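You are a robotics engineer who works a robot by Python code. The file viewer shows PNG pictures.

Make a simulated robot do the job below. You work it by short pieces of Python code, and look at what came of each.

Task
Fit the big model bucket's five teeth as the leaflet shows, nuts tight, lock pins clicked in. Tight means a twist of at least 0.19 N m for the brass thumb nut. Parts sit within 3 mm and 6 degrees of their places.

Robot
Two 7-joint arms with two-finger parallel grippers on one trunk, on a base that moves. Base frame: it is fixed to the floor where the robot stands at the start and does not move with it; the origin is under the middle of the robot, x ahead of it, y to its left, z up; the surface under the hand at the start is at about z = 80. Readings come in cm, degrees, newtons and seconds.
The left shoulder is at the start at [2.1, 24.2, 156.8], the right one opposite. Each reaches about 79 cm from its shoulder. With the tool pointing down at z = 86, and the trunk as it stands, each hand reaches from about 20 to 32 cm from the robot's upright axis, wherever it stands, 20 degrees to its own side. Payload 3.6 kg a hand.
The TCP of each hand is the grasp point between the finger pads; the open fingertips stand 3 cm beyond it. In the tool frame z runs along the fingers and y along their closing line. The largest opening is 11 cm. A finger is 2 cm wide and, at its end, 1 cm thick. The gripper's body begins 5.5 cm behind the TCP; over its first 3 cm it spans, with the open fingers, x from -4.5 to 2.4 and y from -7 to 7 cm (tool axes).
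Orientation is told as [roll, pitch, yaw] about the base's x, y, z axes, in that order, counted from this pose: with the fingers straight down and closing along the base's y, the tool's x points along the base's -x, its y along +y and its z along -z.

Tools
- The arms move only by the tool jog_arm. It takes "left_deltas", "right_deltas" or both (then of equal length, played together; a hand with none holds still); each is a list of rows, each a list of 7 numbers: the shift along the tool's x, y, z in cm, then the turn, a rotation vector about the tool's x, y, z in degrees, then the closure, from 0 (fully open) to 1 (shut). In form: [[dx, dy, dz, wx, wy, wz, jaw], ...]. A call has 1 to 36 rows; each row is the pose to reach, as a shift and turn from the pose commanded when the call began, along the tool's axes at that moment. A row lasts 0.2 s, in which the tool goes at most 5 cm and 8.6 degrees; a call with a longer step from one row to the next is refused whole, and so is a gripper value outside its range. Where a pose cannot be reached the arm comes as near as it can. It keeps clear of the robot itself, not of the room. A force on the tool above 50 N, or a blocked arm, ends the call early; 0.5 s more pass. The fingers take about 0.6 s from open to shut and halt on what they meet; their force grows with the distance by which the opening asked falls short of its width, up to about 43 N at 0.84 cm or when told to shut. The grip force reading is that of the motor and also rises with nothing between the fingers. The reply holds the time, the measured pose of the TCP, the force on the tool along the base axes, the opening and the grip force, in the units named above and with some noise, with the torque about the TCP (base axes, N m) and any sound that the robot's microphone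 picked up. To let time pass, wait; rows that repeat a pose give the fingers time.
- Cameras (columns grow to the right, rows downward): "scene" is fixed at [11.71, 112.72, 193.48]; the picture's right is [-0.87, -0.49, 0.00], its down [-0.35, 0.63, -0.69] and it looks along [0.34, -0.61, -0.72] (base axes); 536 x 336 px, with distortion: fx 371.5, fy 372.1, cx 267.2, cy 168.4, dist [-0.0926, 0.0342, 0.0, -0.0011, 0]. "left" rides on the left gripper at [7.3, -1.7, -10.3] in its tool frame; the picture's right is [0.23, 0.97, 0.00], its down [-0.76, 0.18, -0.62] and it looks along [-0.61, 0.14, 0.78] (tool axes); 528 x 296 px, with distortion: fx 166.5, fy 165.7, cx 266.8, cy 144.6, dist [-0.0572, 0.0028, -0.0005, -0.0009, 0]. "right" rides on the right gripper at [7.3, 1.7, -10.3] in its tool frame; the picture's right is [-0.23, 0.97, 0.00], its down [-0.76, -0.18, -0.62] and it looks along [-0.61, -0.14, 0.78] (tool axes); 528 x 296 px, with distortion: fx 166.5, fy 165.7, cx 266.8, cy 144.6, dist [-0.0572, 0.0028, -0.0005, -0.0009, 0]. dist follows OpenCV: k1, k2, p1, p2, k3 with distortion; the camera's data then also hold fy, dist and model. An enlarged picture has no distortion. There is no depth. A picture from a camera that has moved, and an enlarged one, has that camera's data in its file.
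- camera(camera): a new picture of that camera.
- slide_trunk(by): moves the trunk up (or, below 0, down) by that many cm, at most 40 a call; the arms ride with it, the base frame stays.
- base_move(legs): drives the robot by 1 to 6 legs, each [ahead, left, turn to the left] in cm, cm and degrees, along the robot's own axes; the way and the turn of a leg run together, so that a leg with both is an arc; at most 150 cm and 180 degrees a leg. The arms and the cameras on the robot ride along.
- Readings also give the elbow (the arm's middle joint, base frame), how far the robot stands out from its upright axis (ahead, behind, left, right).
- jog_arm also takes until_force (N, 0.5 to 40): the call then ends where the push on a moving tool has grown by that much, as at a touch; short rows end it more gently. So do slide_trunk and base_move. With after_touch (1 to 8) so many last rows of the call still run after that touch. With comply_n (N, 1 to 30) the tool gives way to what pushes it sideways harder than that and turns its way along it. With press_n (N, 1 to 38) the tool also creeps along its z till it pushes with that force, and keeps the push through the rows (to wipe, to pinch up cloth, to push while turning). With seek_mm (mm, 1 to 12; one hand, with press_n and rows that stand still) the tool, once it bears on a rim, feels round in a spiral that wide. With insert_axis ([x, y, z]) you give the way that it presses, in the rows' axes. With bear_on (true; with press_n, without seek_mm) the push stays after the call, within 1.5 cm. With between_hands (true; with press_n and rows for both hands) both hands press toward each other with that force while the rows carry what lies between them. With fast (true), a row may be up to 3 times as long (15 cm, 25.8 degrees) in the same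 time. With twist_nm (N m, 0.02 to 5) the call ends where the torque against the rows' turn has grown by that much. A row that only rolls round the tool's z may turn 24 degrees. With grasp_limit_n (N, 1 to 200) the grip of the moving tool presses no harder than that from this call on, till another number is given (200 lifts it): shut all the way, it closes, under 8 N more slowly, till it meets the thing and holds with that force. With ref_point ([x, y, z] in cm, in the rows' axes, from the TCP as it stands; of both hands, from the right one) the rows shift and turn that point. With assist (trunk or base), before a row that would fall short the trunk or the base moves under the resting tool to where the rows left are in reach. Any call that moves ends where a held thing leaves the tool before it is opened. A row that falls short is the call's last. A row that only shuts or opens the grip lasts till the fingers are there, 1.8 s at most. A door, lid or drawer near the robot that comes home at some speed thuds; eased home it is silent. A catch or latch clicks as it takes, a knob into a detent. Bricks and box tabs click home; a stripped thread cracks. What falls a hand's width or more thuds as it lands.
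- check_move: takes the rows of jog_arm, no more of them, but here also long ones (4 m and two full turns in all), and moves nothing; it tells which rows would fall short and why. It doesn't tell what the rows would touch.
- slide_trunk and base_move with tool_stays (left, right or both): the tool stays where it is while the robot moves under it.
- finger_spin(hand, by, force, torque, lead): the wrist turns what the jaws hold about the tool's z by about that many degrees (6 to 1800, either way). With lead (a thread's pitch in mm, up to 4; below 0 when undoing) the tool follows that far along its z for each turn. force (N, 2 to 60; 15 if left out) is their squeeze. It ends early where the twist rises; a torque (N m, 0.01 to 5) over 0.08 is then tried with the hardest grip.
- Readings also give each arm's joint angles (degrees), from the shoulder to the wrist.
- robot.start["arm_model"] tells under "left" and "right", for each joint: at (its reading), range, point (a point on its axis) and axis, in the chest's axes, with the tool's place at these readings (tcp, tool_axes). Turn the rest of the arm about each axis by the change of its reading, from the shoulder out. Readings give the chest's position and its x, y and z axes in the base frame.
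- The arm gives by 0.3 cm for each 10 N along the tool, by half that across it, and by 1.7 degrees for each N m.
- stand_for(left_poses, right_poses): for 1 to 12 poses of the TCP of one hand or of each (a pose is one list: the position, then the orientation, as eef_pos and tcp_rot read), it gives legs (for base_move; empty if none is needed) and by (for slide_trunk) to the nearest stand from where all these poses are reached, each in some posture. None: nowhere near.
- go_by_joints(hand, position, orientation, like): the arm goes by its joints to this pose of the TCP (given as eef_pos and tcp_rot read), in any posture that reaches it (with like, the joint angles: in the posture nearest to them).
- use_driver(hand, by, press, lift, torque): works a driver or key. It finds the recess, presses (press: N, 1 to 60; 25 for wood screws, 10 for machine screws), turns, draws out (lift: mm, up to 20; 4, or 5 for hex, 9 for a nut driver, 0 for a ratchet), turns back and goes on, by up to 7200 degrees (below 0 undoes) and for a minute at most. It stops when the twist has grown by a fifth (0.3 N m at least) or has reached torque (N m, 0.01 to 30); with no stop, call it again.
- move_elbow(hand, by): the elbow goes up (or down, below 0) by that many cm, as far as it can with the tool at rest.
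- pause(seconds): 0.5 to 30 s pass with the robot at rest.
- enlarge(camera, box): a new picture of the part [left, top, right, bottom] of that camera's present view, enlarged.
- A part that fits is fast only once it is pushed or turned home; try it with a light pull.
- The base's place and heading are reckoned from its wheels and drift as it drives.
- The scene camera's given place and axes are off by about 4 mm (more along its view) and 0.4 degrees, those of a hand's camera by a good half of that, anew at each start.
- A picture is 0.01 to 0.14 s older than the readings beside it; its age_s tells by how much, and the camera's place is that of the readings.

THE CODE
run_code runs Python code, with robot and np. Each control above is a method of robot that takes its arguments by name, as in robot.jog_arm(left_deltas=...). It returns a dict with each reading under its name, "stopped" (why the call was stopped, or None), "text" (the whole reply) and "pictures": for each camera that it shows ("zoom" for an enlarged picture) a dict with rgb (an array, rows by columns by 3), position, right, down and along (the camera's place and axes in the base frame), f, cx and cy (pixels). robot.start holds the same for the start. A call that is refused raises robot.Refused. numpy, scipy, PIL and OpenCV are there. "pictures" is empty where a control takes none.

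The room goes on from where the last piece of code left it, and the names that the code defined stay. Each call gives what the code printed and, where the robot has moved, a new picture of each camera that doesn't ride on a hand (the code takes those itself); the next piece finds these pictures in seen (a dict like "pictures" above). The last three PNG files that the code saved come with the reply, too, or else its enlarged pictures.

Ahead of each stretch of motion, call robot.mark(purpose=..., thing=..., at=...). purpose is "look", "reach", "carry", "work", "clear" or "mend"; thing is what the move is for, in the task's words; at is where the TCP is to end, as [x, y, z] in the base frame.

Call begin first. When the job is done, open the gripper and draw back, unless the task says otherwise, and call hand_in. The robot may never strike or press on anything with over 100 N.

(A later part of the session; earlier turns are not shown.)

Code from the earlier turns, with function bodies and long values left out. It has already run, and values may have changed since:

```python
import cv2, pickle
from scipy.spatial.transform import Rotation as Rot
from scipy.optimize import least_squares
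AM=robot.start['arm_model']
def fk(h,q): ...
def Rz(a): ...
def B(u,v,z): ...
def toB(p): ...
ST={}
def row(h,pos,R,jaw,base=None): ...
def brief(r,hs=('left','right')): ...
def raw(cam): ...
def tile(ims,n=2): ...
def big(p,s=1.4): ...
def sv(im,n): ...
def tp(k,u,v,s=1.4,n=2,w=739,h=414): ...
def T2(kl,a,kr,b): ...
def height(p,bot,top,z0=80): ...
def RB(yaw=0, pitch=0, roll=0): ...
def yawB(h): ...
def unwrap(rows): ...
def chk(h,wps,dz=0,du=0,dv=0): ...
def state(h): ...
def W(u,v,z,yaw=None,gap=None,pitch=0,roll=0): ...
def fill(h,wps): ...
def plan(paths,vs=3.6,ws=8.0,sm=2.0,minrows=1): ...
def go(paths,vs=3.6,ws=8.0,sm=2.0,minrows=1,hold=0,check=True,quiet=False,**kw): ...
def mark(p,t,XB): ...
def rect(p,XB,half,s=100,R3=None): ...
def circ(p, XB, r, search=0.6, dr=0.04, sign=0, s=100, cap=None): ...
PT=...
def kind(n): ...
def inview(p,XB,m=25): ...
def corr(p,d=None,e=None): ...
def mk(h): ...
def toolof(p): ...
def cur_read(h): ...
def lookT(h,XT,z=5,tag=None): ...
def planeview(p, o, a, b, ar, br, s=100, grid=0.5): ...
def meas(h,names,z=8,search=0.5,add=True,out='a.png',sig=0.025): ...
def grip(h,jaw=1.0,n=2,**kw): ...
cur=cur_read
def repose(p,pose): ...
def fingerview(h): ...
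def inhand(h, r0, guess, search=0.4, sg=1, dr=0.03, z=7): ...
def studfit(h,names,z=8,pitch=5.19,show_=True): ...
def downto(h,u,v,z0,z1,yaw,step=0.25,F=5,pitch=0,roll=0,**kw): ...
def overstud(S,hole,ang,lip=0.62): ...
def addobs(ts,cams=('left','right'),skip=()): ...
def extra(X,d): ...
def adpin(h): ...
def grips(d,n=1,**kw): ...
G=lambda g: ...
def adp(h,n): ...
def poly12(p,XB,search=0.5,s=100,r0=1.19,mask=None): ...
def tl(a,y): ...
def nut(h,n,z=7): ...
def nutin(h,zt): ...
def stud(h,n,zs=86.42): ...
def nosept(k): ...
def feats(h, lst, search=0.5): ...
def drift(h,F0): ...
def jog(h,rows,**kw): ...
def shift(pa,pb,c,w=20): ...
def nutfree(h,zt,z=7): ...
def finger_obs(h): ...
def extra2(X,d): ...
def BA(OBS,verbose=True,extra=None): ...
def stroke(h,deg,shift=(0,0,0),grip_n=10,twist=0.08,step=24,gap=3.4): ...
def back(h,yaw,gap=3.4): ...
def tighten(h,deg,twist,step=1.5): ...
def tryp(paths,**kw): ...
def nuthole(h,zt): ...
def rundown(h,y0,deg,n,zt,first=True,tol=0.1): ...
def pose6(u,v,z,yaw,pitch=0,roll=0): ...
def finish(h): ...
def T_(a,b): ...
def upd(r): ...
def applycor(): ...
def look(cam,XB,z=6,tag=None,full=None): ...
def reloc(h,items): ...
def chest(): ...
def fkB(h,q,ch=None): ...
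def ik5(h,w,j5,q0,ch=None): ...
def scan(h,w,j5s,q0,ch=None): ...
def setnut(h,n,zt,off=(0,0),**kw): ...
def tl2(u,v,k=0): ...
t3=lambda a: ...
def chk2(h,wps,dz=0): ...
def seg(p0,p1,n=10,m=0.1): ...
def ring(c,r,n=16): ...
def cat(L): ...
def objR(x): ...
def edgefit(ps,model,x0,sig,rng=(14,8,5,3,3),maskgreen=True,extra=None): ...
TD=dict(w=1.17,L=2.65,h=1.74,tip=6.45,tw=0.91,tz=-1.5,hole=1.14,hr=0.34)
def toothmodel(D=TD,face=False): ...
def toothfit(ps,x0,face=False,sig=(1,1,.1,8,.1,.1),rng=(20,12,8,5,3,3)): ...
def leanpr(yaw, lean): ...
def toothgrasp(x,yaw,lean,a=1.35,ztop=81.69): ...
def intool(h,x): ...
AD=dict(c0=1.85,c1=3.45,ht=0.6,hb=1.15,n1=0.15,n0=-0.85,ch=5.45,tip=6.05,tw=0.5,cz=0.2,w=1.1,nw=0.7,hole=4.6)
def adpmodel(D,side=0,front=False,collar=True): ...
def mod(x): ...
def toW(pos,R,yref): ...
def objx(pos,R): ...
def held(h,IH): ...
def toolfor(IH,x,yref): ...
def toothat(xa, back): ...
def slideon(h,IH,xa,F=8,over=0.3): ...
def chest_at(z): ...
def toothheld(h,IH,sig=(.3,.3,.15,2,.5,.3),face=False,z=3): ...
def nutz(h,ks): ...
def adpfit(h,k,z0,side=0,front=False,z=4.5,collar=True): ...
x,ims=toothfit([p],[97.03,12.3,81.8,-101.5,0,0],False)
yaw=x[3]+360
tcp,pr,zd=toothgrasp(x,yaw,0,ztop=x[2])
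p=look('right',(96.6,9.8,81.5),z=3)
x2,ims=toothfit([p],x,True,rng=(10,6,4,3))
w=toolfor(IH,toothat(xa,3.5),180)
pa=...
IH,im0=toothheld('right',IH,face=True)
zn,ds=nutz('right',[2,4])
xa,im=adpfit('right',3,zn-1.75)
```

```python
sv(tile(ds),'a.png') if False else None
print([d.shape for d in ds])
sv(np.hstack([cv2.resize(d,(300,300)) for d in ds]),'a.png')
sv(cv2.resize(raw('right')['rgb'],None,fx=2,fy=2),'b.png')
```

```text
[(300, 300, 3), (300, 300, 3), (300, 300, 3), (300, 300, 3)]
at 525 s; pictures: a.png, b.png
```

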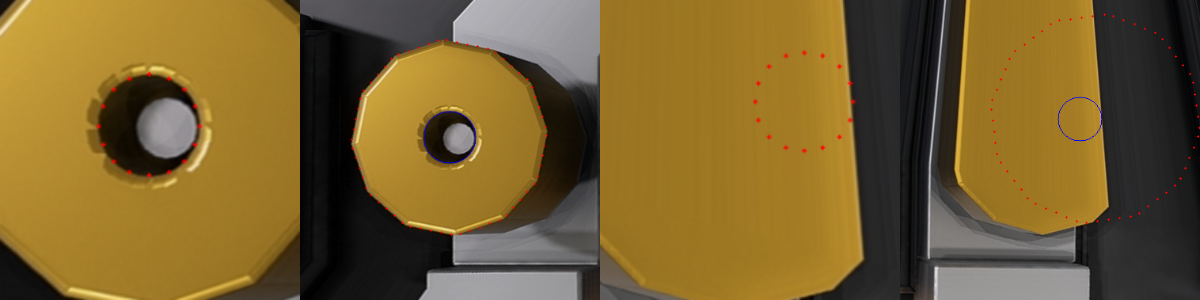

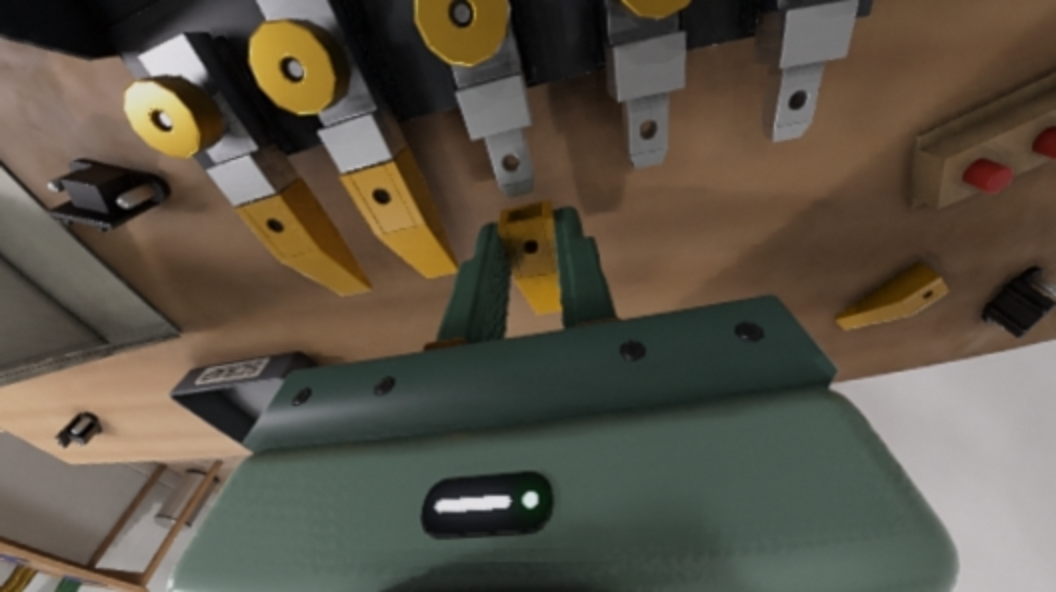

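```python
zn,ds=nutz('right',[1,2])
xa,im=adpfit('right',3,84.8)
print(held('right',IH), toothat(xa,3.5))
# height from hole spacing of noses 3,4,5
Xs=[]
for k in (3,4,5):
    S=PT['S%d'%k]; g=[S[0]-4.6,S[1],84.8]; p=look('right',g,z=6); q=corr(p); uv,X,rr,d=circ(q,g,0.34,0.4,0.02); print(k,X,rr); Xs.append(X); ds.append(d)
cam=toB(q['position']); f=2*5.1936/np.linalg.norm(Xs[2]-Xs[0]); print('nose top',cam[2]+(84.8-cam[2])*f)
sv(np.hstack([cv2.resize(d,(220,220)) for d in ds]),'a.png'); sv(im,'b.png'); print(AD,TD)
```

```text
1 [73.9  25.78 86.58] 0.33 [73.89 25.75 86.58] 1.167
2 [73.84 20.64 86.58] 0.33 [73.84 20.65 86.58] 1.199
nut top 86.39
adapter 3 [ 73.79  15.47  84.8  179.36   0.     0.  ] (78, 0.63)
[  66.8    15.6    85.32 -179.93    0.1     0.02] [ 66.94  15.54  85.35 179.36   0.     0.  ]
3 [69.14 15.53 84.8 ] 0.33
4 [69.17 10.37 84.8 ] 0.325
5 [69.08  5.07 84.8 ] 0.325
nose top 84.89135673802103
{'c0': 1.75, 'c1': 3.35, 'ht': 0.55, 'hb': 1.25, 'n1': 0.15, 'n0': -0.85, 'ch': 5.45, 'tip': 6.02, 'tw': 0.5, 'cz': 0.17, 'w': 1.1, 'nw': 0.7, 'hole': 4.6} {'w': 1.17, 'L': 2.65, 'h': 1.8, 'tip': 6.45, 'tw': 0.91, 'tz': -1.5, 'hole': 1.14, 'hr': 0.34}
at 525 s; pictures: a.png, b.png
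```

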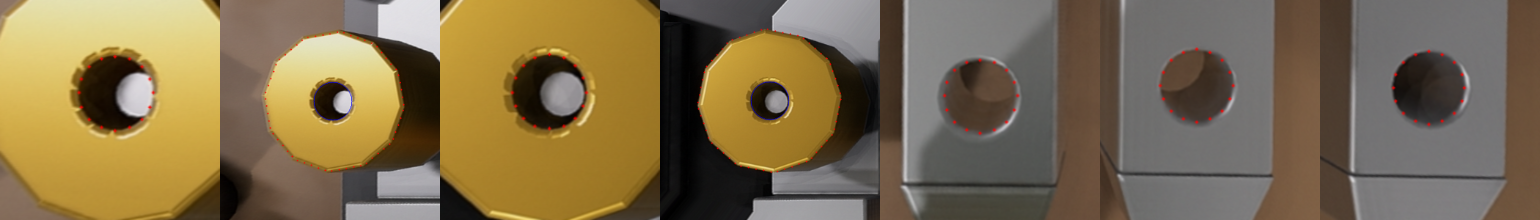

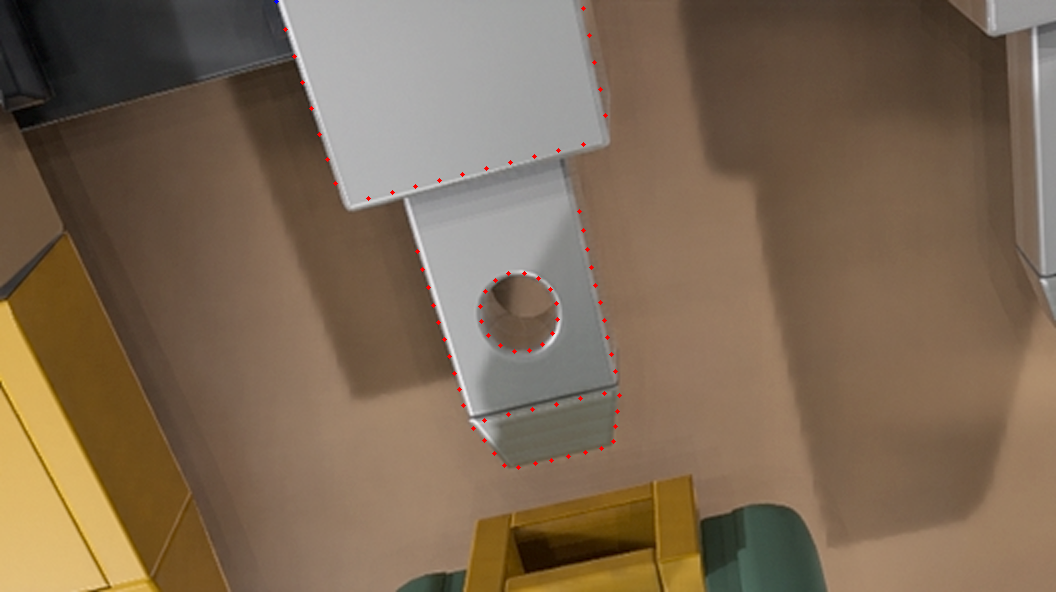

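```python
xa,im=adpfit('right',3,84.74)
mark('work','tooth onto adapter 3',(69.2,15.5,87.1))
r=slideon('right',IH,xa,F=6)
print(held('right',IH), toothat(xa,0))
p=look('right',(69.5,15.5,85.3),z=4); sv(p['rgb'],'a.png')
```

```text
adapter 3 [ 73.77  15.48  84.74 179.44   0.     0.  ] (78, 0.49)
to go 3.62
t 528.8 stopped stopped in row 17 (right hand): the force on the tool changed by as much as was asked; the commanded pose now lies on the row's line, as far along as the tool got | chest [ 23.96  24.11 130.83] right joints allow a turn about the tool's z of: [270.0, -90.0] stopped in row 17 (right hand): the force on the tool changed by as much as was asked; the commanded pose now lies on the row's line, as far along as the tool got
  right B [69.11 15.63 87.08] rot [0.3, -0.4, 167.95] F(B) [-1.14 -0.94 -0.8 ] T(B) [0.02 0.01 0.  ] open 2.16 grip 42.7 
     q [78.8, -11.4, 131.9, 120.6, 108.3, 73.6, -89.6] elbow [ 58.55  37.9  121.04]
[ 70.31  15.63  85.28 179.67  -0.2    0.02] [ 70.42  15.51  85.29 179.44   0.     0.  ]
at 529 s; pictures: scene, a.png
```

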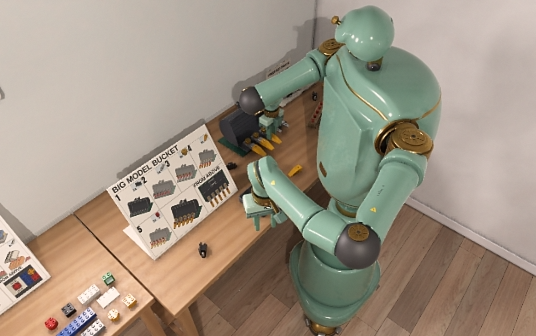

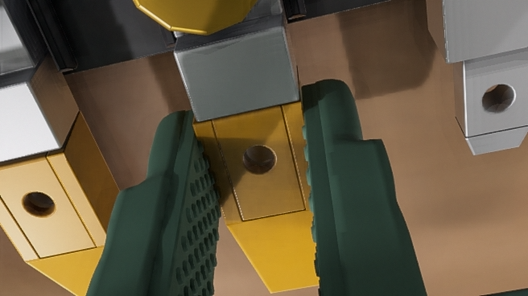

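```python
mark('clear','tooth on adapter 3',(68,15.5,92.5))
grip('right',G(3.4),1)
go({'right':[W(69.1,15.6,90,179.7),W(67,15.5,92.5,179.7,3.5)]})
p=look('right',(68.5,18,85),z=2.2); sv(p['rgb'],'a.png')
# where does the hand ride to?
x0,y0,h0=ST['robot x, y, heading']; c=np.array([x0,y0,0]); 
for d in (-30,-35,-40):
    print(d,toB(c+Rz(d)@(cur('right')[0]-c)),toB(c+Rz(d)@(cur('left')[0]-c)),toB(c+Rz(d)@(np.array(ST['left_elbow'])-c)),toB(c+Rz(d)@(np.array(ST['right_elbow'])-c)))
```

```text
t 529.3 stopped None | chest [ 23.98  24.12 130.83] right joints allow a turn about the tool's z of: [270.0, -90.0]
  right B [69.07 15.64 87.11] rot [0.3, -0.4, 167.95] F(B) [-0.55  0.2  -0.1 ] T(B) [-0.01  0.01  0.02] open 3.37 grip 0.1 
     q [78.9, -11.3, 131.7, 120.7, 108.1, 73.7, -89.6] elbow [ 58.73  38.23 120.94]
4 rows t 530.5 stopped None | chest [ 23.92  24.03 131.06] right joints allow a turn about the tool's z of: [280.0, -80.0]
  right B [66.95 15.41 92.55] rot [-0.1, 0.2, 168.15] F(B) [-0.12 -0.43 -0.2 ] T(B) [ 0.06  0.   -0.01] open 3.48 grip 0.1 
     q [85.6, -14.0, 130.6, 132.6, 105.1, 78.3, -96.6] elbow [ 57.76  39.91 124.61]
-30 [57.79 -5.86 92.55] [ 51.02  56.18 108.38] [ 29.1   74.64 130.31] [ 62.08  19.95 124.61]
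-35 [55.24 -8.82 92.55] [ 53.9   53.58 108.38] [ 33.68  73.88 130.31] [ 61.77  16.52 124.61]
-40 [ 52.45 -11.54  92.55] [ 56.55  50.74 108.38] [ 38.17  72.73 130.31] [ 61.15  13.14 124.61]
at 530 s; pictures: scene, a.png
```

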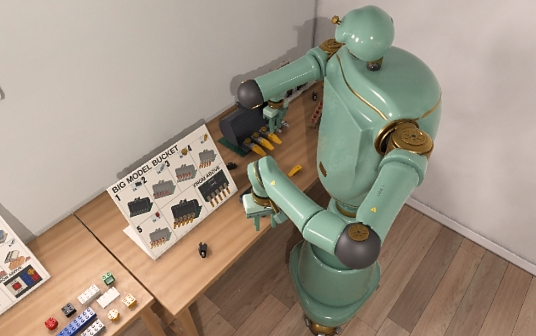

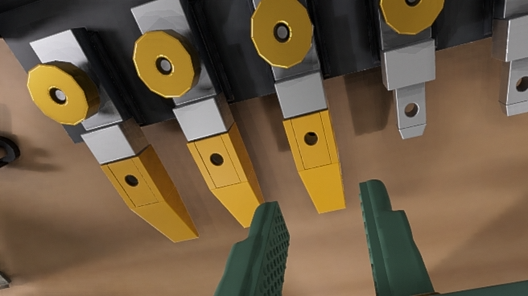

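```python
def virt(wps,d):
    x0,y0,h0=ST['robot x, y, heading']; c=np.array([x0,y0,0]); out=[]
    for w in wps:
        p=toB(c+Rz(-d)@(B(*w[:3])-c)); out.append([*p,w[3]-d,0,0,None])
    return out
seq=[W(53.4,-8.9,90,132),W(53.4,-8.9,83.4,132),W(53.4,-8.9,90,132),W(65.5,10.25,92,180),W(65.5,10.25,87,180),W(69,10.25,87,180),W(69,10.25,92,180),W(49.7,21.2,90,81),W(49.7,21.2,83.4,81),W(49.7,21.2,90,81),W(65.5,5,92,180),W(65.5,5,87,180),W(69,5,87,180),W(69,5,92,180),W(67.2,-21.8,92,180),W(67.2,-21.8,85,180),W(67.2,-21.8,92,180),W(69.1,25.8,92,180),W(69.1,25.8,88,180)]
for d in (-30,-35,-40):
    print(d,chk2('right',virt(seq,d)))
```

```text
-30 (21, 'right hand would fall short: row 4, 5, 7, 8, 9, 10, 11, 12, 13, 20, 21 (row 4: joint 2, 3 at its end (1 is at the shoulder); short by 4.8 cm and 10.0 degrees; another posture of the arm reaches the last pose; with assist the robot looks for a place from which the rows are in reach)')
-35 (21, 'right hand would fall short: row 4, 5, 6, 7, 8, 9, 10, 11, 12, 13, 20, 21 (row 4: joint 2, 3 at its end (1 is at the shoulder); short by 9.5 cm and 20.0 degrees; another posture of the arm reaches the last pose; with assist the robot looks for a place from which the rows are in reach)')
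-40 (21, 'right hand would fall short: row 4, 5, 6, 7, 8, 9, 10, 11, 12, 13, 14, 16, 20, 21 (row 4: joint 2, 3 at its end (1 is at the shoulder); short by 13.4 cm and 28.0 degrees; another posture of the arm reaches the last pose; with assist the robot looks for a place from which the rows are in reach)')
at 530 s; pictures: scene
```

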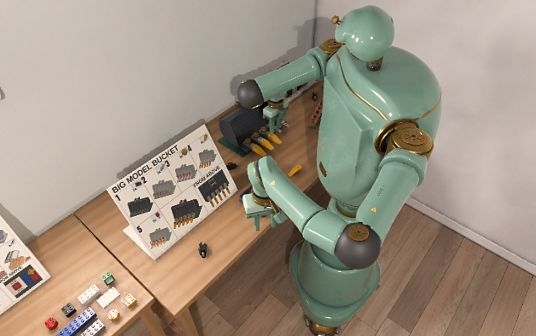

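```python
s1=[W(53.4,-8.9,90,132),W(53.4,-8.9,83.4,132),W(53.4,-8.9,90,132),W(65.5,5.06,92,180),W(65.5,5.06,87,180),W(69,5.06,87,180),W(69,5.06,92,180)]
print(chk2('right',s1))
s2=[W(69,5.06,92,180),W(49.7,21.2,90,81),W(49.7,21.2,83.4,81),W(49.7,21.2,90,81),W(65.5,10.25,92,180),W(65.5,10.25,87,180),W(69,10.25,87,180),W(69,10.25,92,180),W(67.2,-21.8,92,180),W(67.2,-21.8,85,180),W(67.2,-21.8,92,180),W(69.1,25.8,92,180),W(69.1,25.8,88,180)]
for d in (-25,-35):
    print(d,chk2('right',s1+virt(s2,d)))
q0=np.array(ST['right_joint angles'])
scan('right',W(67,15.4,92.5,179.7),[100,95,90,85,80,75],q0)
scan('right',W(53.4,-8.9,90,132),[160,150,140,130,120,110,100],[-16,20,19,126,150,140,0])
```

```text
(7, 'every row is in reach')
-25 (22, 'right hand would fall short: row 9, 10, 11, 12, 13, 14, 21, 22 (row 9: joint 2, 3 at its end (1 is at the shoulder); short by 6.0 cm and 24.0 degrees; another posture of the arm reaches the last pose; with assist the robot looks for a place from which the rows are in reach)')
-35 (22, 'right hand would fall short: row 9, 10, 11, 12, 13, 14, 15, 16, 17, 21, 22 (row 9: joint 2, 3 at its end (1 is at the shoulder); short by 11.1 cm and 43.0 degrees; another posture of the arm reaches the last pose; with assist the robot looks for a place from which the rows are in reach)')
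[67, 15.4, 92.5, 179.7, 0, 0, None]
    [ 66. -25. 112. 132. 100. 101. -90.] elbow [ 50.7  38.8 116.5] LIMIT
    [ 26. -27.  74. 132.  95. 140. -84.] elbow [ 42.   28.1 104.4] LIMIT
    j5 90 none
    [ -9.  -5.  41. 132.  85. 191. -84.] elbow [ 41.4   8.2 100. ] LIMIT
    [ -5. -10.  45. 132.  80. 189. -90.] elbow [40.7 11.7 99.9] LIMIT
    [ -2. -12.  48. 132.  75. 190. -96.] elbow [ 40.5  13.6 100. ] LIMIT
[53.4, -8.9, 90, 132, 0, 0, None]
    [-23. -23.  92. 129. 160. 132. -29.] elbow [ 29.2   6.2 104.3] LIMIT
    [-15. -22.  99. 129. 150. 138. -42.] elbow [ 31.6   9.  102.7] 
    [ -7. -21. 106. 129. 140. 144. -54.] elbow [ 34.3  11.5 101.4] 
    [  1. -18. 114. 129. 130. 148. -66.] elbow [ 37.5  13.8 100.6] 
    [  9. -14. 121. 129. 120. 150. -79.] elbow [ 41.6  16.  100.1] 
    [ 20.  -6. 131. 129. 110. 148. -92.] elbow [ 48.1  18.3 100.5] 
    j5 100 none
at 530 s; pictures: scene
```

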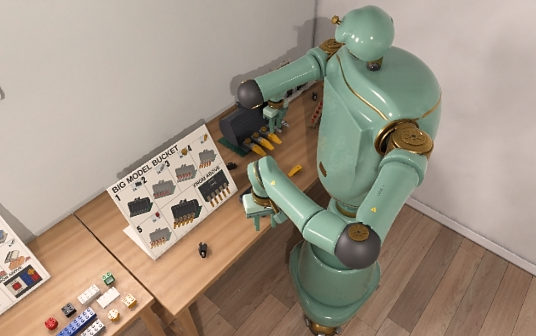

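```python
def chest_turn(d):
    x0,y0,h0=ST['robot x, y, heading']; c0=np.array([x0,y0,0]); c,Rc=chest(); return c0+Rz(d)@(c-c0),Rz(d)@Rc
ch=chest_turn(-35)
qa=np.array(ST['right_joint angles'])
for j5 in (140,150,160):
    qb,e=ik5('right',W(53.4,-8.9,91,132),j5,[-20,10,30,133,150,145,-30],ch); print(j5,qb.round(0),e)
    for s in np.linspace(0,1,9):
        p,R,pts=fkB('right',qa+(qb-qa)*s,ch); print('   ',p.round(1),toB(R[:,2]).round(2),'elbow',pts[3].round(1))
for w in [W(53.4,-8.9,83.4,132),W(65.5,10.25,92,180),W(65.5,10.25,87,180),W(49.7,21.2,90,81),W(49.7,21.2,83.4,81),W(65.5,5,87,180),W(67.2,-21.8,85,180),W(69.1,25.8,90,180)]:
    scan('right',w,[130,145,160],qb,ch)
```

```text
140 [-22.   4.  34. 132. 140. 146. -13.] 1.6186771472123267e-12
    [55.2 -8.8 92.7] [ 0. -0. -1.] elbow [ 61.6  16.1 124.9]
    [ 54.4 -17.1  94.1] [ 0.06 -0.19 -0.98] elbow [ 60.4  14.  118.4]
    [ 54.7 -23.7  97.3] [ 0.13 -0.37 -0.92] elbow [ 57.8  11.6 112.5]
    [ 56.5 -27.6 100.8] [ 0.22 -0.48 -0.85] elbow [ 54.1   8.8 107.5]
    [ 59.4 -28.4 103.3] [ 0.32 -0.51 -0.8 ] elbow [ 49.3   5.8 103.6]
    [ 62.1 -26.  103.5] [ 0.39 -0.45 -0.8 ] elbow [ 43.8   2.7 101. ]
    [ 63.  -21.3 100.8] [ 0.38 -0.33 -0.86] elbow [37.8 -0.5 99.8]
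    [ 60.4 -15.2  96. ] [ 0.26 -0.16 -0.95] elbow [ 31.7  -3.6 100.1]
    [53.4 -8.9 91. ] [ 0.  0. -1.] elbow [ 25.7  -6.5 101.9]
150 [-26.  10.  30. 132. 150. 140.  -1.] 8.923063519532984e-12
    [55.2 -8.8 92.7] [ 0. -0. -1.] elbow [ 61.6  16.1 124.9]
    [ 54.3 -18.1  94.4] [ 0.06 -0.22 -0.97] elbow [ 60.5  13.6 118.1]
    [ 54.7 -25.5  98.2] [ 0.14 -0.42 -0.9 ] elbow [ 57.9  10.7 112.1]
    [ 56.8 -29.8 102.7] [ 0.25 -0.55 -0.8 ] elbow [ 54.    7.4 107. ]
    [ 60.3 -30.4 105.9] [ 0.37 -0.58 -0.73] elbow [ 49.    3.9 103.2]
    [ 63.7 -27.5 106.1] [ 0.46 -0.5  -0.73] elbow [ 43.4   0.3 100.8]
    [ 64.9 -21.9 102.8] [ 0.46 -0.35 -0.82] elbow [ 37.3  -3.3 100. ]
    [ 61.8 -15.3  96.9] [ 0.31 -0.16 -0.94] elbow [ 31.1  -6.8 100.8]
    [53.4 -8.9 91. ] [ 0.  0. -1.] elbow [ 25.3 -10.1 103.2]
160 [-30.  17.  27. 132. 160. 133.  12.] 2.0592967301804352e-14
    [55.2 -8.8 92.7] [ 0. -0. -1.] elbow [ 61.6  16.1 124.9]
    [ 54.2 -19.1  94.7] [ 0.07 -0.25 -0.97] elbow [ 60.6  13.2 117.9]
    [ 54.5 -27.3  99.3] [ 0.15 -0.48 -0.87] elbow [ 58.    9.7 111.7]
    [ 57.  -32.  104.9] [ 0.27 -0.62 -0.74] elbow [ 53.9   5.9 106.5]
    [ 61.2 -32.3 108.8] [ 0.42 -0.64 -0.64] elbow [ 48.8   1.9 102.9]
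    [ 65.4 -28.7 109.1] [ 0.54 -0.54 -0.65] elbow [ 43.   -2.3 100.8]
    [ 66.9 -22.3 105. ] [ 0.54 -0.36 -0.76] elbow [ 36.9  -6.3 100.5]
    [ 63.3 -15.2  97.9] [ 0.36 -0.16 -0.92] elbow [ 30.8 -10.2 101.9]
    [53.4 -8.9 91. ] [ 0.  0. -1.] elbow [ 25.3 -13.7 104.9]
[53.4, -8.9, 83.4, 132, 0, 0, None]
    [ -1. -22.  56. 119. 130. 122. -34.] elbow [ 31.    9.4 101.1] 
    [-17.  -7.  38. 119. 145. 122. -11.] elbow [ 25.9  -0.1 101. ] 
    [-26.   7.  26. 119. 160. 116.  10.] elbow [ 24.5  -8.5 102.9] 
[65.5, 10.25, 92, 180, 0, 0, None]
    [  8.  15.  -8. 114. 130. 156. -33.] elbow [ 42.6  -4.3 101. ] 
    [ 10.  22. -14. 114. 145. 148. -17.] elbow [ 44.4  -7.6 102.3] 
    [ 13.  30. -22. 114. 160. 139.  -2.] elbow [ 46.6 -10.6 104.2] 
[65.5, 10.25, 87, 180, 0, 0, None]
    [  5.   2.   1. 107. 130. 138. -33.] elbow [38.9  0.8 99.9] 
    [  6.  14.  -9. 107. 145. 135. -17.] elbow [ 41.2  -4.6 100.8] 
    [  9.  25. -19. 107. 160. 128.  -1.] elbow [ 44.   -8.8 102.6] 
[49.7, 21.2, 90, 81, 0, 0, None]
    [  3.  15. -42. 124. 130. 149. 105.] elbow [ 38.7  -4.1 100.3] 
    [ 11.  22. -52. 124. 145. 142. 123.] elbow [ 43.5  -6.1 101.7] 
    [ 21.  28. -62. 124. 160. 133. 140.] elbow [ 48.4  -7.3 103.8] 
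[49.7, 21.2, 83.4, 81, 0, 0, None]
    [-10.   0. -28. 113. 130. 125. 101.] elbow [ 29.9   0.2 100. ] 
    [ -0.  15. -43. 113. 145. 124. 121.] elbow [ 37.2  -4.8 100.2] 
    [ 12.  24. -57. 113. 160. 118. 140.] elbow [ 43.9  -7.2 102. ] 
[65.5, 5, 87, 180, 0, 0, None]
    [  2.   3.  10. 109. 130. 139. -42.] elbow [37.7 -0.2 99.8] 
    [  1.  15.   0. 109. 145. 135. -26.] elbow [ 39.3  -6.  100.7] 
    [  2.  25.  -9. 109. 160. 128. -10.] elbow [ 41.4 -10.7 102.6] 
[67.2, -21.8, 85, 180, 0, 0, None]
    [ 16.   9.  59.  86. 130. 125. -84.] elbow [ 45.   -3.4 101.6] 
    [  6.  16.  47.  86. 145. 125. -71.] elbow [ 41.8  -8.1 101.7] 
    [ -1.  23.  38.  86. 160. 120. -58.] elbow [ 39.9 -12.3 103. ] 
[69.1, 25.8, 90, 180, 0, 0, None]
    [ 24.  -4. -17.  87. 130. 138. -14.] elbow [ 46.7   8.4 103. ] 
    [ 28.   4. -28.  87. 145. 135.  -2.] elbow [ 49.6   5.1 103.6] 
    [ 33.  11. -38.  87. 160. 129.  11.] elbow [ 52.5   2.4 105.1]
at 530 s; pictures: none, as the robot has not moved
```

```python
t1=[W(49.7,21.2,91,81),W(49.7,21.2,83.4,81),W(49.7,21.2,90,81)]
t2=[W(53.4,-8.9,90,132),W(53.4,-8.9,83.4,132),W(53.4,-8.9,90,132)]
a=lambda v:[W(65.5,v,91,180),W(65.5,v,87,180),W(69,v,87,180),W(69,v,92,180)]
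print(chk2('right',t1+a(10.25)+t2+a(5.06)))
print(chk2('right',t2+a(5.06)+t1+a(10.25)))
for yw in (180,150,120,90):
    s=[]
    for (pu,pv),v in zip([(62.76,-7.77),(67.2,-21.8)],[25.8,5]):
        s+=[W(pu,pv,92,yw),W(pu,pv,85,yw),W(pu,pv,92,yw),W(69.1,v,93,yw),W(69.1,v,87.5,yw),W(69.1,v,93,yw)]
    print(yw,chk2('right',t2+a(5.06)+s))
```

```text
(16, 'right hand would fall short: row 2, 3, 4, 5 (row 2: joint 2, 3, 4 at its end (1 is at the shoulder); short by 9.3 cm and 49.0 degrees; another posture of the arm reaches the last pose; with assist the robot looks for a place from which the rows are in reach)')
(16, 'right hand would fall short: row 9, 10, 11, 12 (row 9: joint 4 at its end (1 is at the shoulder); short by 10.4 cm and 41.0 degrees; another posture of the arm reaches the last pose; with assist the robot looks for a place from which the rows are in reach)')
180 (19, 'every row is in reach')
150 (19, 'every row is in reach')
120 (19, 'every row is in reach')
90 (20, 'every row is in reach')
at 530 s; pictures: scene
```

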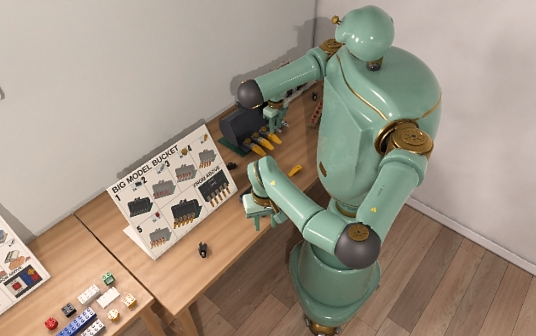

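```python
def chkz(h,wps,dz):
    c,Rc=chest(); c2,R2=chest_at(c[2]+dz); P=fill(h,wps); rows=[]
    for a_,b_ in zip(P[:-1],P[1:]):
        n=max(1,int(np.ceil(abs(b_[3]-a_[3])/80)))
        for k in range(1,n+1):
            w=a_+(b_-a_)*k/n; M=Rc@R2.T; rows.append(row(h,c+M@(B(*w[:3])-c2),M@RB(*w[3:6]),0.6))
    return len(rows),robot.check_move(**{h+'_deltas':unwrap(rows)})['text']
t1=[W(49.7,21.2,90,81),W(49.7,21.2,83.4,81),W(49.7,21.2,89,81)]
for dz in (5,8,11,14):
    print(dz,chkz('right',t1+a(10.25)+t2+a(5.06),dz))
    print(dz,chkz('right',t2+a(5.06)+t1+a(10.25),dz))
```

```text
5 (16, 'right hand would fall short: row 1, 2, 3, 4, 5 (row 1: joint 2, 3 at its end (1 is at the shoulder); short by 0.4 cm and 1.0 degrees; another posture of the arm reaches the last pose; with assist the robot looks for a place from which the rows are in reach)')
5 (16, 'right hand would fall short: row 9, 10, 11, 12 (row 9: joint 2, 3 at its end (1 is at the shoulder); short by 9.2 cm and 35.0 degrees; another posture of the arm reaches the last pose; with assist the robot looks for a place from which the rows are in reach)')
8 (16, 'right hand would fall short: row 2, 3, 4, 5 (row 2: joint 2, 3 at its end (1 is at the shoulder); short by 9.3 cm and 49.0 degrees; another posture of the arm reaches the last pose; with assist the robot looks for a place from which the rows are in reach)')
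8 (16, 'right hand would fall short: row 9, 10, 11, 12 (row 9: joint 2, 3 at its end (1 is at the shoulder); short by 9.0 cm and 35.0 degrees; another posture of the arm reaches the last pose; with assist the robot looks for a place from which the rows are in reach)')
11 (16, 'right hand would fall short: row 2, 3, 4, 5 (row 2: joint 2, 3 at its end (1 is at the shoulder); short by 8.8 cm and 46.0 degrees; another posture of the arm reaches the last pose; with assist the robot looks for a place from which the rows are in reach)')
11 (16, 'right hand would fall short: row 9, 10, 11, 12 (row 9: joint 2, 3 at its end (1 is at the shoulder); short by 8.6 cm and 33.0 degrees; another posture of the arm reaches the last pose; with assist the robot looks for a place from which the rows are in reach)')
14 (16, 'right hand would fall short: row 2, 3, 4, 5 (row 2: joint 2, 3 at its end (1 is at the shoulder); short by 8.0 cm and 42.0 degrees; another posture of the arm reaches the last pose; with assist the robot looks for a place from which the rows are in reach)')
14 (16, 'right hand would fall short: row 9, 10, 11, 12 (row 9: joint 2, 3 at its end (1 is at the shoulder); short by 7.9 cm and 31.0 degrees; another posture of the arm reaches the last pose; with assist the robot looks for a place from which the rows are in reach)')
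at 530 s; pictures: scene
```

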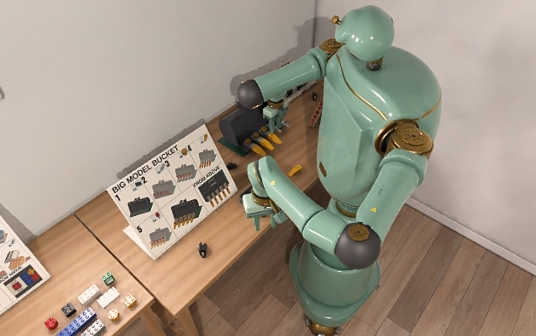

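```python
def ikj(h,w,j,val,q0,ch=None):
    c,Rc=ch or chest(); pos=Rc.T@(B(*w[:3])-c); R=Rc.T@RB(*w[3:6]); idx=[i for i in range(7) if i!=j]
    def f(x):
        q=np.zeros(7); q[idx]=x; q[j]=val; p,Rq,_=fk(h,q); return np.r_[p-pos,Rot.from_matrix(Rq@R.T).as_rotvec()*20]
    s=least_squares(f,np.array(q0,float)[idx]); q=np.zeros(7); q[idx]=s.x; q[j]=val; return q,np.linalg.norm(s.fun)
lo,hi=np.array(AM['right']['range']).T
for w in [W(69,5.06,91,180),W(69,5.06,89,180),W(60,-2,91,156),W(53.4,-8.9,88,132)]:
    print(w); q=qa.copy()
    for j3 in range(140,19,-15):
        q2,e=ikj('right',w,2,j3,q)
        if e<0.05: q=q2; print('  ',q.round(0),fkB('right',q)[2][3].round(1),'' if (np.all(q>lo)&np.all(q<hi)) else 'LIMIT')
```

```text
[69, 5.06, 91, 180, 0, 0, None]
   [  97.   26.  140.  126.  108.   56. -123.] [ 73.1  25.  130.5] 
   [  71.    2.  125.  126.  100.   94. -112.] [ 63.9  32.5 117.6] 
   [  51.   -8.  110.  126.   99.  119. -107.] [ 56.1  31.  109.1] 
   [  32.  -13.   95.  126.   99.  138. -103.] [ 50.   25.9 103.5] 
   [ 13. -12.  80. 126. 102. 154. -96.] [ 45.2  18.5 100.4] 
   [ -6.  -6.  65. 126. 118. 157. -76.] [42.2  8.9 99.9] 
   [-27.   8.  50. 126. 157. 138. -32.] [ 42.1  -3.4 103.6] 
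[69, 5.06, 89, 180, 0, 0, None]
   [  88.   20.  140.  123.  108.   64. -119.] [ 71.3  27.6 126. ] 
   [  66.    0.  125.  123.  103.   95. -109.] [ 62.3  32.3 115.2] 
   [  48.  -10.  110.  123.  103.  116. -103.] [ 54.9  30.3 107.9] 
   [ 30. -14.  95. 123. 105. 133. -97.] [ 48.9  25.3 103.1] 
   [ 12. -13.  80. 123. 111. 144. -87.] [ 44.4  18.3 100.4] 
   [ -6.  -7.  65. 122. 127. 146. -67.] [41.5  9.3 99.9] 
   [-25.   5.  50. 122. 156. 133. -33.] [ 41.4  -1.9 102.9] 
   [-50.  32.  35. 122. 196.  99.  17.] [ 48.2 -14.3 113.7] LIMIT
[60, -2, 91, 156, 0, 0, None]
   [  67.   20.  140.  133.  106.   98. -119.] [ 69.2  24.7 116.4] 
   [  42.   -4.  125.  133.  102.  131. -108.] [ 55.6  26.2 105.4] 
   [ 22. -14. 110. 133. 105. 149. -98.] [ 45.9  21.7 101.3] 
   [  3. -18.  95. 133. 117. 154. -81.] [ 38.9  15.3 100.4] 
   [-15. -17.  80. 133. 138. 146. -54.] [ 34.    7.8 101.8] 
   [-34. -11.  65. 133. 163. 131. -22.] [ 31.4  -1.  105.6] 
   [-55.   2.  50. 133. 188. 107.  12.] [ 32.7 -11.1 113.1] LIMIT
[53.4, -8.9, 88, 132, 0, 0, None]
   [ 31.   3. 140. 125. 111. 132. -95.] [ 54.8  19.6 102.4] 
   [ 14. -12. 125. 125. 123. 141. -77.] [ 43.7  17.5 100.2] 
   [ -2. -20. 110. 125. 140. 138. -55.] [ 35.9  13.4 101. ] 
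   [-17. -23.  95. 125. 157. 129. -33.] [ 30.5   8.4 103.3] LIMIT
   [-33. -23.  80. 125. 173. 117. -12.] [ 27.    2.9 106.7] LIMIT
   [-49. -18.  65. 125. 188. 103.   8.] [ 25.3  -3.3 111.5] LIMIT
   [-65.  -8.  50. 125. 201.  85.  31.] [ 26.6 -10.3 117.9] LIMIT
   [-82.  11.  35. 125. 211.  61.  60.] [ 33.4 -17.2 126.2] LIMIT
   [-103.   48.   20.  125.  190.   29.  130.] [ 52.4 -18.6 134.3] LIMIT
at 530 s; pictures: none, as the robot has not moved
```

```python
mark('reach','tooth at the front right',(53.4,-8.9,83.4))
go({'right':[W(60,2,92,155,3.5),W(54,-7.8,91,134),W(53.4,-8.8,88.5,132)]})
p=look('right',(52.6,-8,81.5),z=3)
x,ims=toothfit([p],[54.26,-9.85,81.8,132,0,0],True)
sv(ims[0],'a.png'); sv(cv2.resize(raw('right')['rgb'],None,fx=2,fy=2),'b.png')
```

```text
11 rows t 533.1 stopped None | chest [ 24.12  24.19 130.8 ] right joints allow a turn about the tool's z of: [270.0, -80.0]
  right B [53.52 -8.88 88.37] rot [0.1, -0.1, 120.95] F(B) [ 0.14  0.84 -0.3 ] T(B) [-0.07 -0.02 -0.02] open 3.48 grip 0.0 
     q [39.3, 14.7, 146.6, 126.7, 106.7, 123.8, -104.5] elbow [ 61.54  18.8  105.12]
tooth [ 54.38 -10.23  81.64 130.83  -0.    -0.  ] (150, 0.26)
at 533 s; pictures: scene, a.png, b.png
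```

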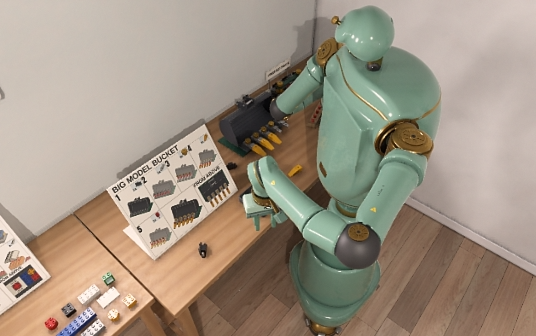

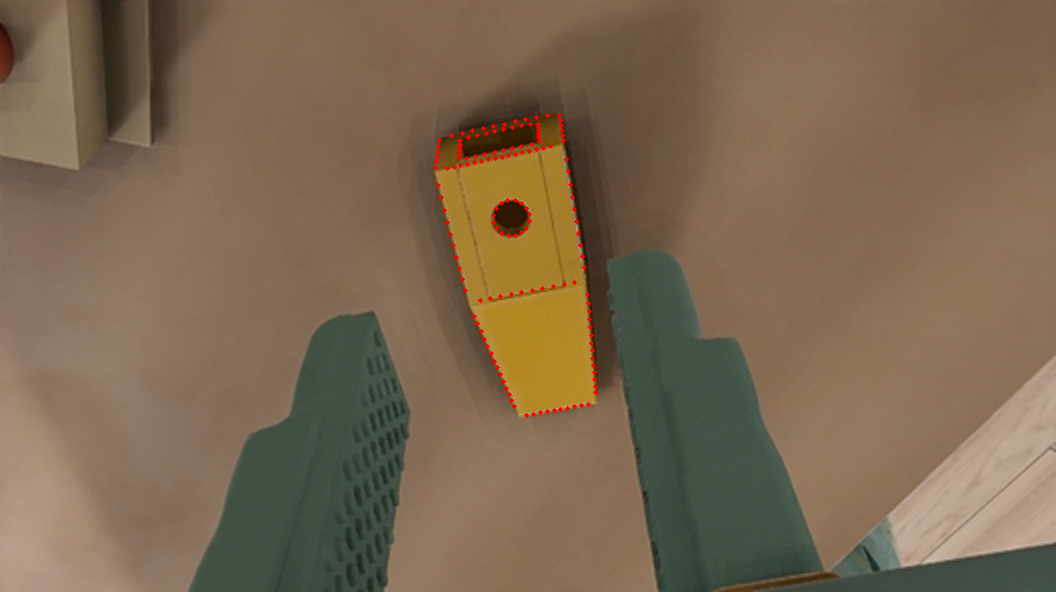

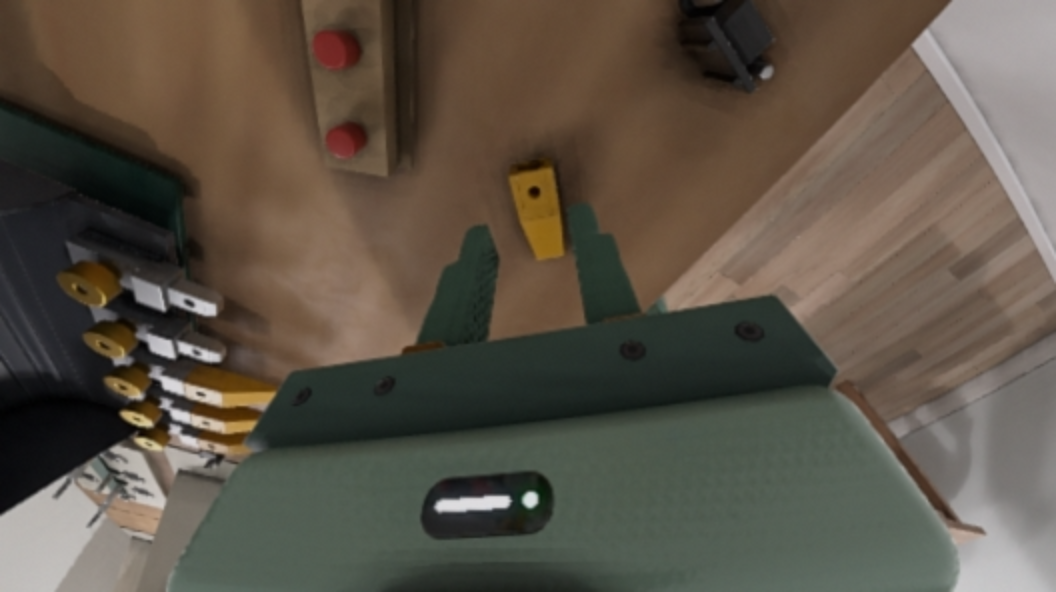

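```python
pP1a=look('right',(62.76,-7.77,82.7),z=6); pP2a=look('right',(63.87,-11.26,82.7),z=6)
yaw=x[3]
tcp,pr,zd=toothgrasp(x,yaw,0,ztop=x[2]+0.03); print(tcp)
r=go({'right':[W(tcp[0],tcp[1],tcp[2]+3,yaw,3.5),W(*tcp,yaw)]},vs=1.5,until_force=6)
p=look('right',(52.6,-8.2,81.5),z=3)
x2,ims=toothfit([p],x,True,rng=(10,6,4,3))
IH=intool('right',x2); print(IH[0])
pP1b=look('right',(62.76,-7.77,82.7),z=6); pP2b=look('right',(63.87,-11.26,82.7),z=6)
assert r['stopped'] is None and abs(IH[0][1])<0.3
grip('right',1.0,1)
IH,im=toothheld('right',IH,face=True); sv(im,'a.png')
sv(np.vstack([np.hstack([pP1a['rgb'],pP2a['rgb']]),np.hstack([pP1b['rgb'],pP2b['rgb']])]),'b.png')
xa=np.array([*PT['S5'][:2],84.8,179.8,0,0]); w=toolfor(IH,toothat(xa,3.5),180); print(w)
pa={'right':[W(tcp[0],tcp[1],87,yaw),W(56,-5,90,143),W(w[0]-2,w[1]-2,90.5,174),W(w[0],w[1],w[2]+1.5,w[3],pitch=w[4],roll=w[5]),W(*w[:4],pitch=w[4],roll=w[5])]}
print(tryp(pa))
```

```text
[53.5  -9.21 83.32]
6 rows t 535.7 stopped None | chest [ 24.1   24.16 130.84] right joints allow a turn about the tool's z of: [260.0, -40.0]
  right B [53.59 -9.17 83.44] rot [0.0, -0.2, 119.55] F(B) [0.75 0.86 0.1 ] T(B) [ 0.02 -0.01  0.03] open 3.48 grip 0.1 
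     q [29.6, 1.3, 141.1, 117.3, 122.0, 119.5, -83.4] elbow [ 53.33  19.63 101.83]
tooth [ 54.38 -10.23  81.73 130.86  -0.01  -0.  ] (150, 0.32)
[1.32 0.1  1.7 ]
t 536.2 stopped None | chest [ 24.11  24.15 130.84] right joints allow a turn about the tool's z of: [260.0, -40.0]
  right B [53.41 -9.17 83.5 ] rot [0.2, 0.3, 119.55] F(B) [-0.61 -0.02  0.5 ] T(B) [-0.01 -0.   -0.02] open 2.18 grip 42.7 
     q [29.8, 1.2, 141.5, 117.5, 122.9, 118.8, -83.2] elbow [ 53.68  20.03 101.8 ]
tooth [ 54.29 -10.16  81.82 130.93   0.43   0.2 ] (107, 0.42)
in hand [ 1.3  -0.03  1.69] turn vs before [-0.   -0.07  0.06]
[65.33008030333083, 5.06232129301165, 87.04340800715832, np.float64(179.72517359226367), np.float64(0.12707280581686425), np.float64(-0.00448128461720301), None]
every row is in reach
at 536 s; pictures: scene, a.png, b.png
```

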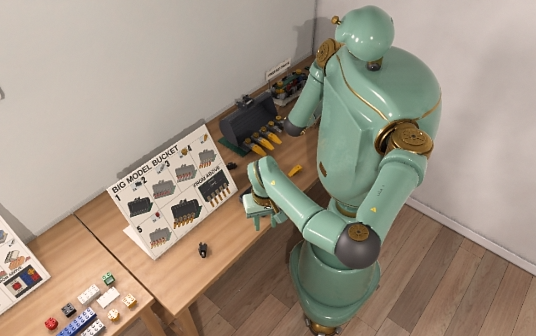

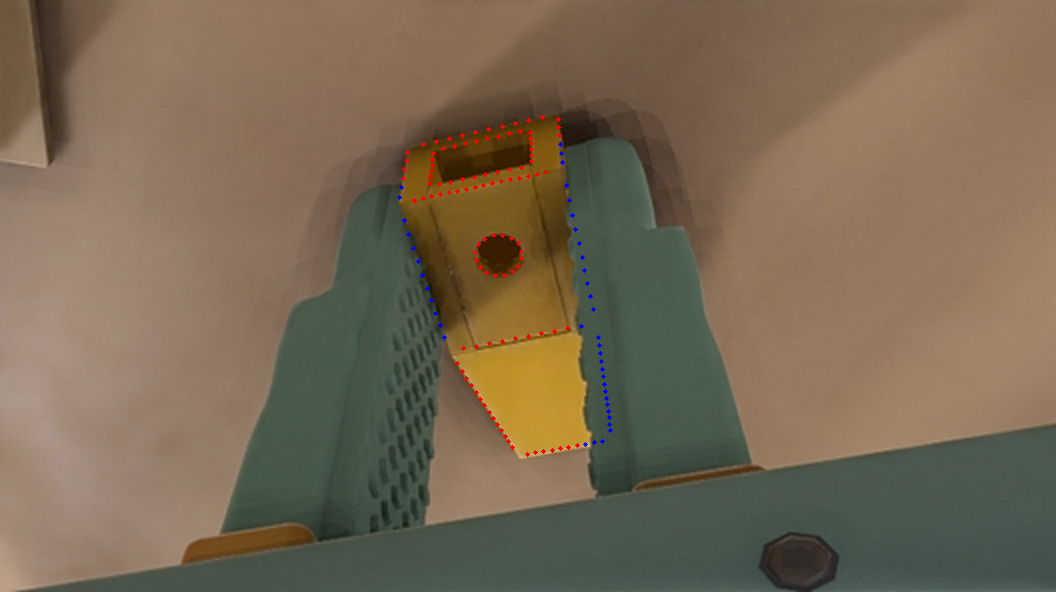

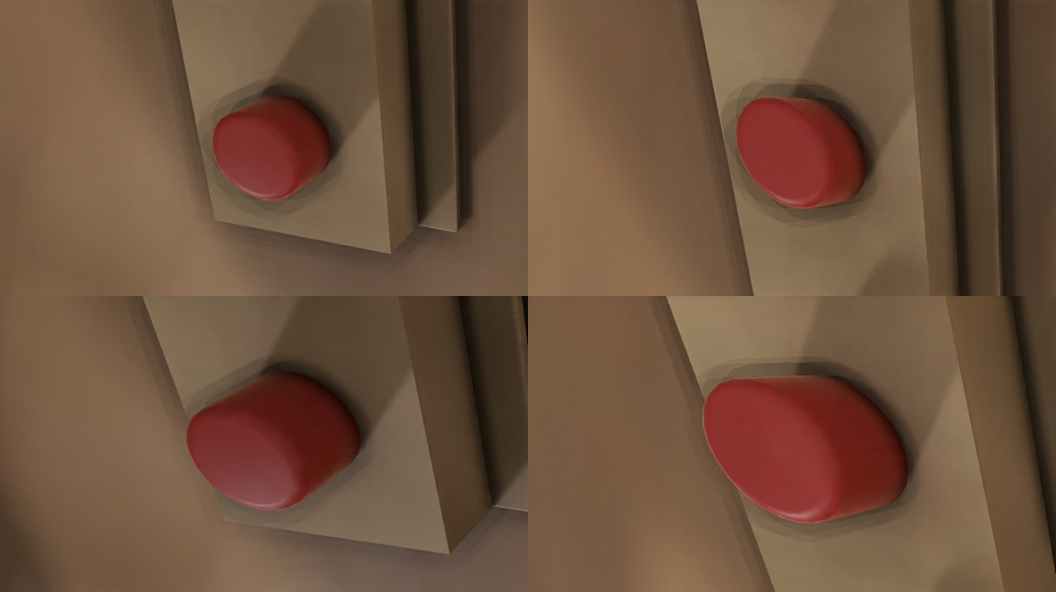

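```python
mark('carry','tooth to adapter 5',(68.9,5.06,87.0))
r=go(pa,vs=3.2)
IH,im0=toothheld('right',IH,face=True)
zn,ds=nutz('right',[3,4])
xa,im=adpfit('right',5,84.78)
print(held('right',IH), toothat(xa,3.5))
Xs=[]
for k in (4,5):
    S=PT['S%d'%k]; g=[S[0]-4.6,S[1],84.9]; p=look('right',g,z=6); q=corr(p); uv,X,rr,d=circ(q,g,0.34,0.4,0.02); print(k,X,rr); Xs.append(X); ds.append(d)
cam=toB(q['position']); f=5.1936/np.linalg.norm(Xs[1]-Xs[0]); print('nose top',cam[2]+(84.9-cam[2])*f)
sv(im0,'a.png'); sv(im,'b.png'); sv(np.hstack([cv2.resize(d,(220,220)) for d in ds]),'c.png')
```

```text
11 rows t 539.0 stopped None | chest [ 24.12  24.16 130.84] right joints allow a turn about the tool's z of: [300.0, 0.0]
  right B [65.51  5.09 87.16] rot [-0.3, -0.1, 168.55] F(B) [ 0.47  0.2  -0.5 ] T(B) [0.03 0.03 0.  ] open 2.18 grip 42.7 
     q [37.3, -17.0, 107.4, 125.3, 110.9, 121.3, -99.5] elbow [ 48.89  28.89 104.94]
tooth [ 66.84   5.13  85.51 180.93  -0.53  -0.29] (106, 0.25)
in hand [ 1.33 -0.03  1.65] turn vs before [ 0.02 -0.56  1.01]
3 [73.66 15.77 86.58] 0.335 [73.66 15.78 86.58] 1.222
4 [73.64 10.53 86.58] 0.34 [73.64 10.54 86.58] 1.221
nut top 86.68
adapter 5 [ 73.63   5.27  84.78 179.64   0.    -0.  ] (79, 0.49)
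[  66.84    5.13   85.51 -179.07   -0.53   -0.29] [ 66.78   5.32  85.33 179.64   0.     0.  ]
4 [69.05 10.65 84.9 ] 0.34500000000000003
5 [69.02  5.3  84.9 ] 0.325
nose top 85.27924008063857
at 539 s; pictures: scene, a.png, b.png, c.png
```

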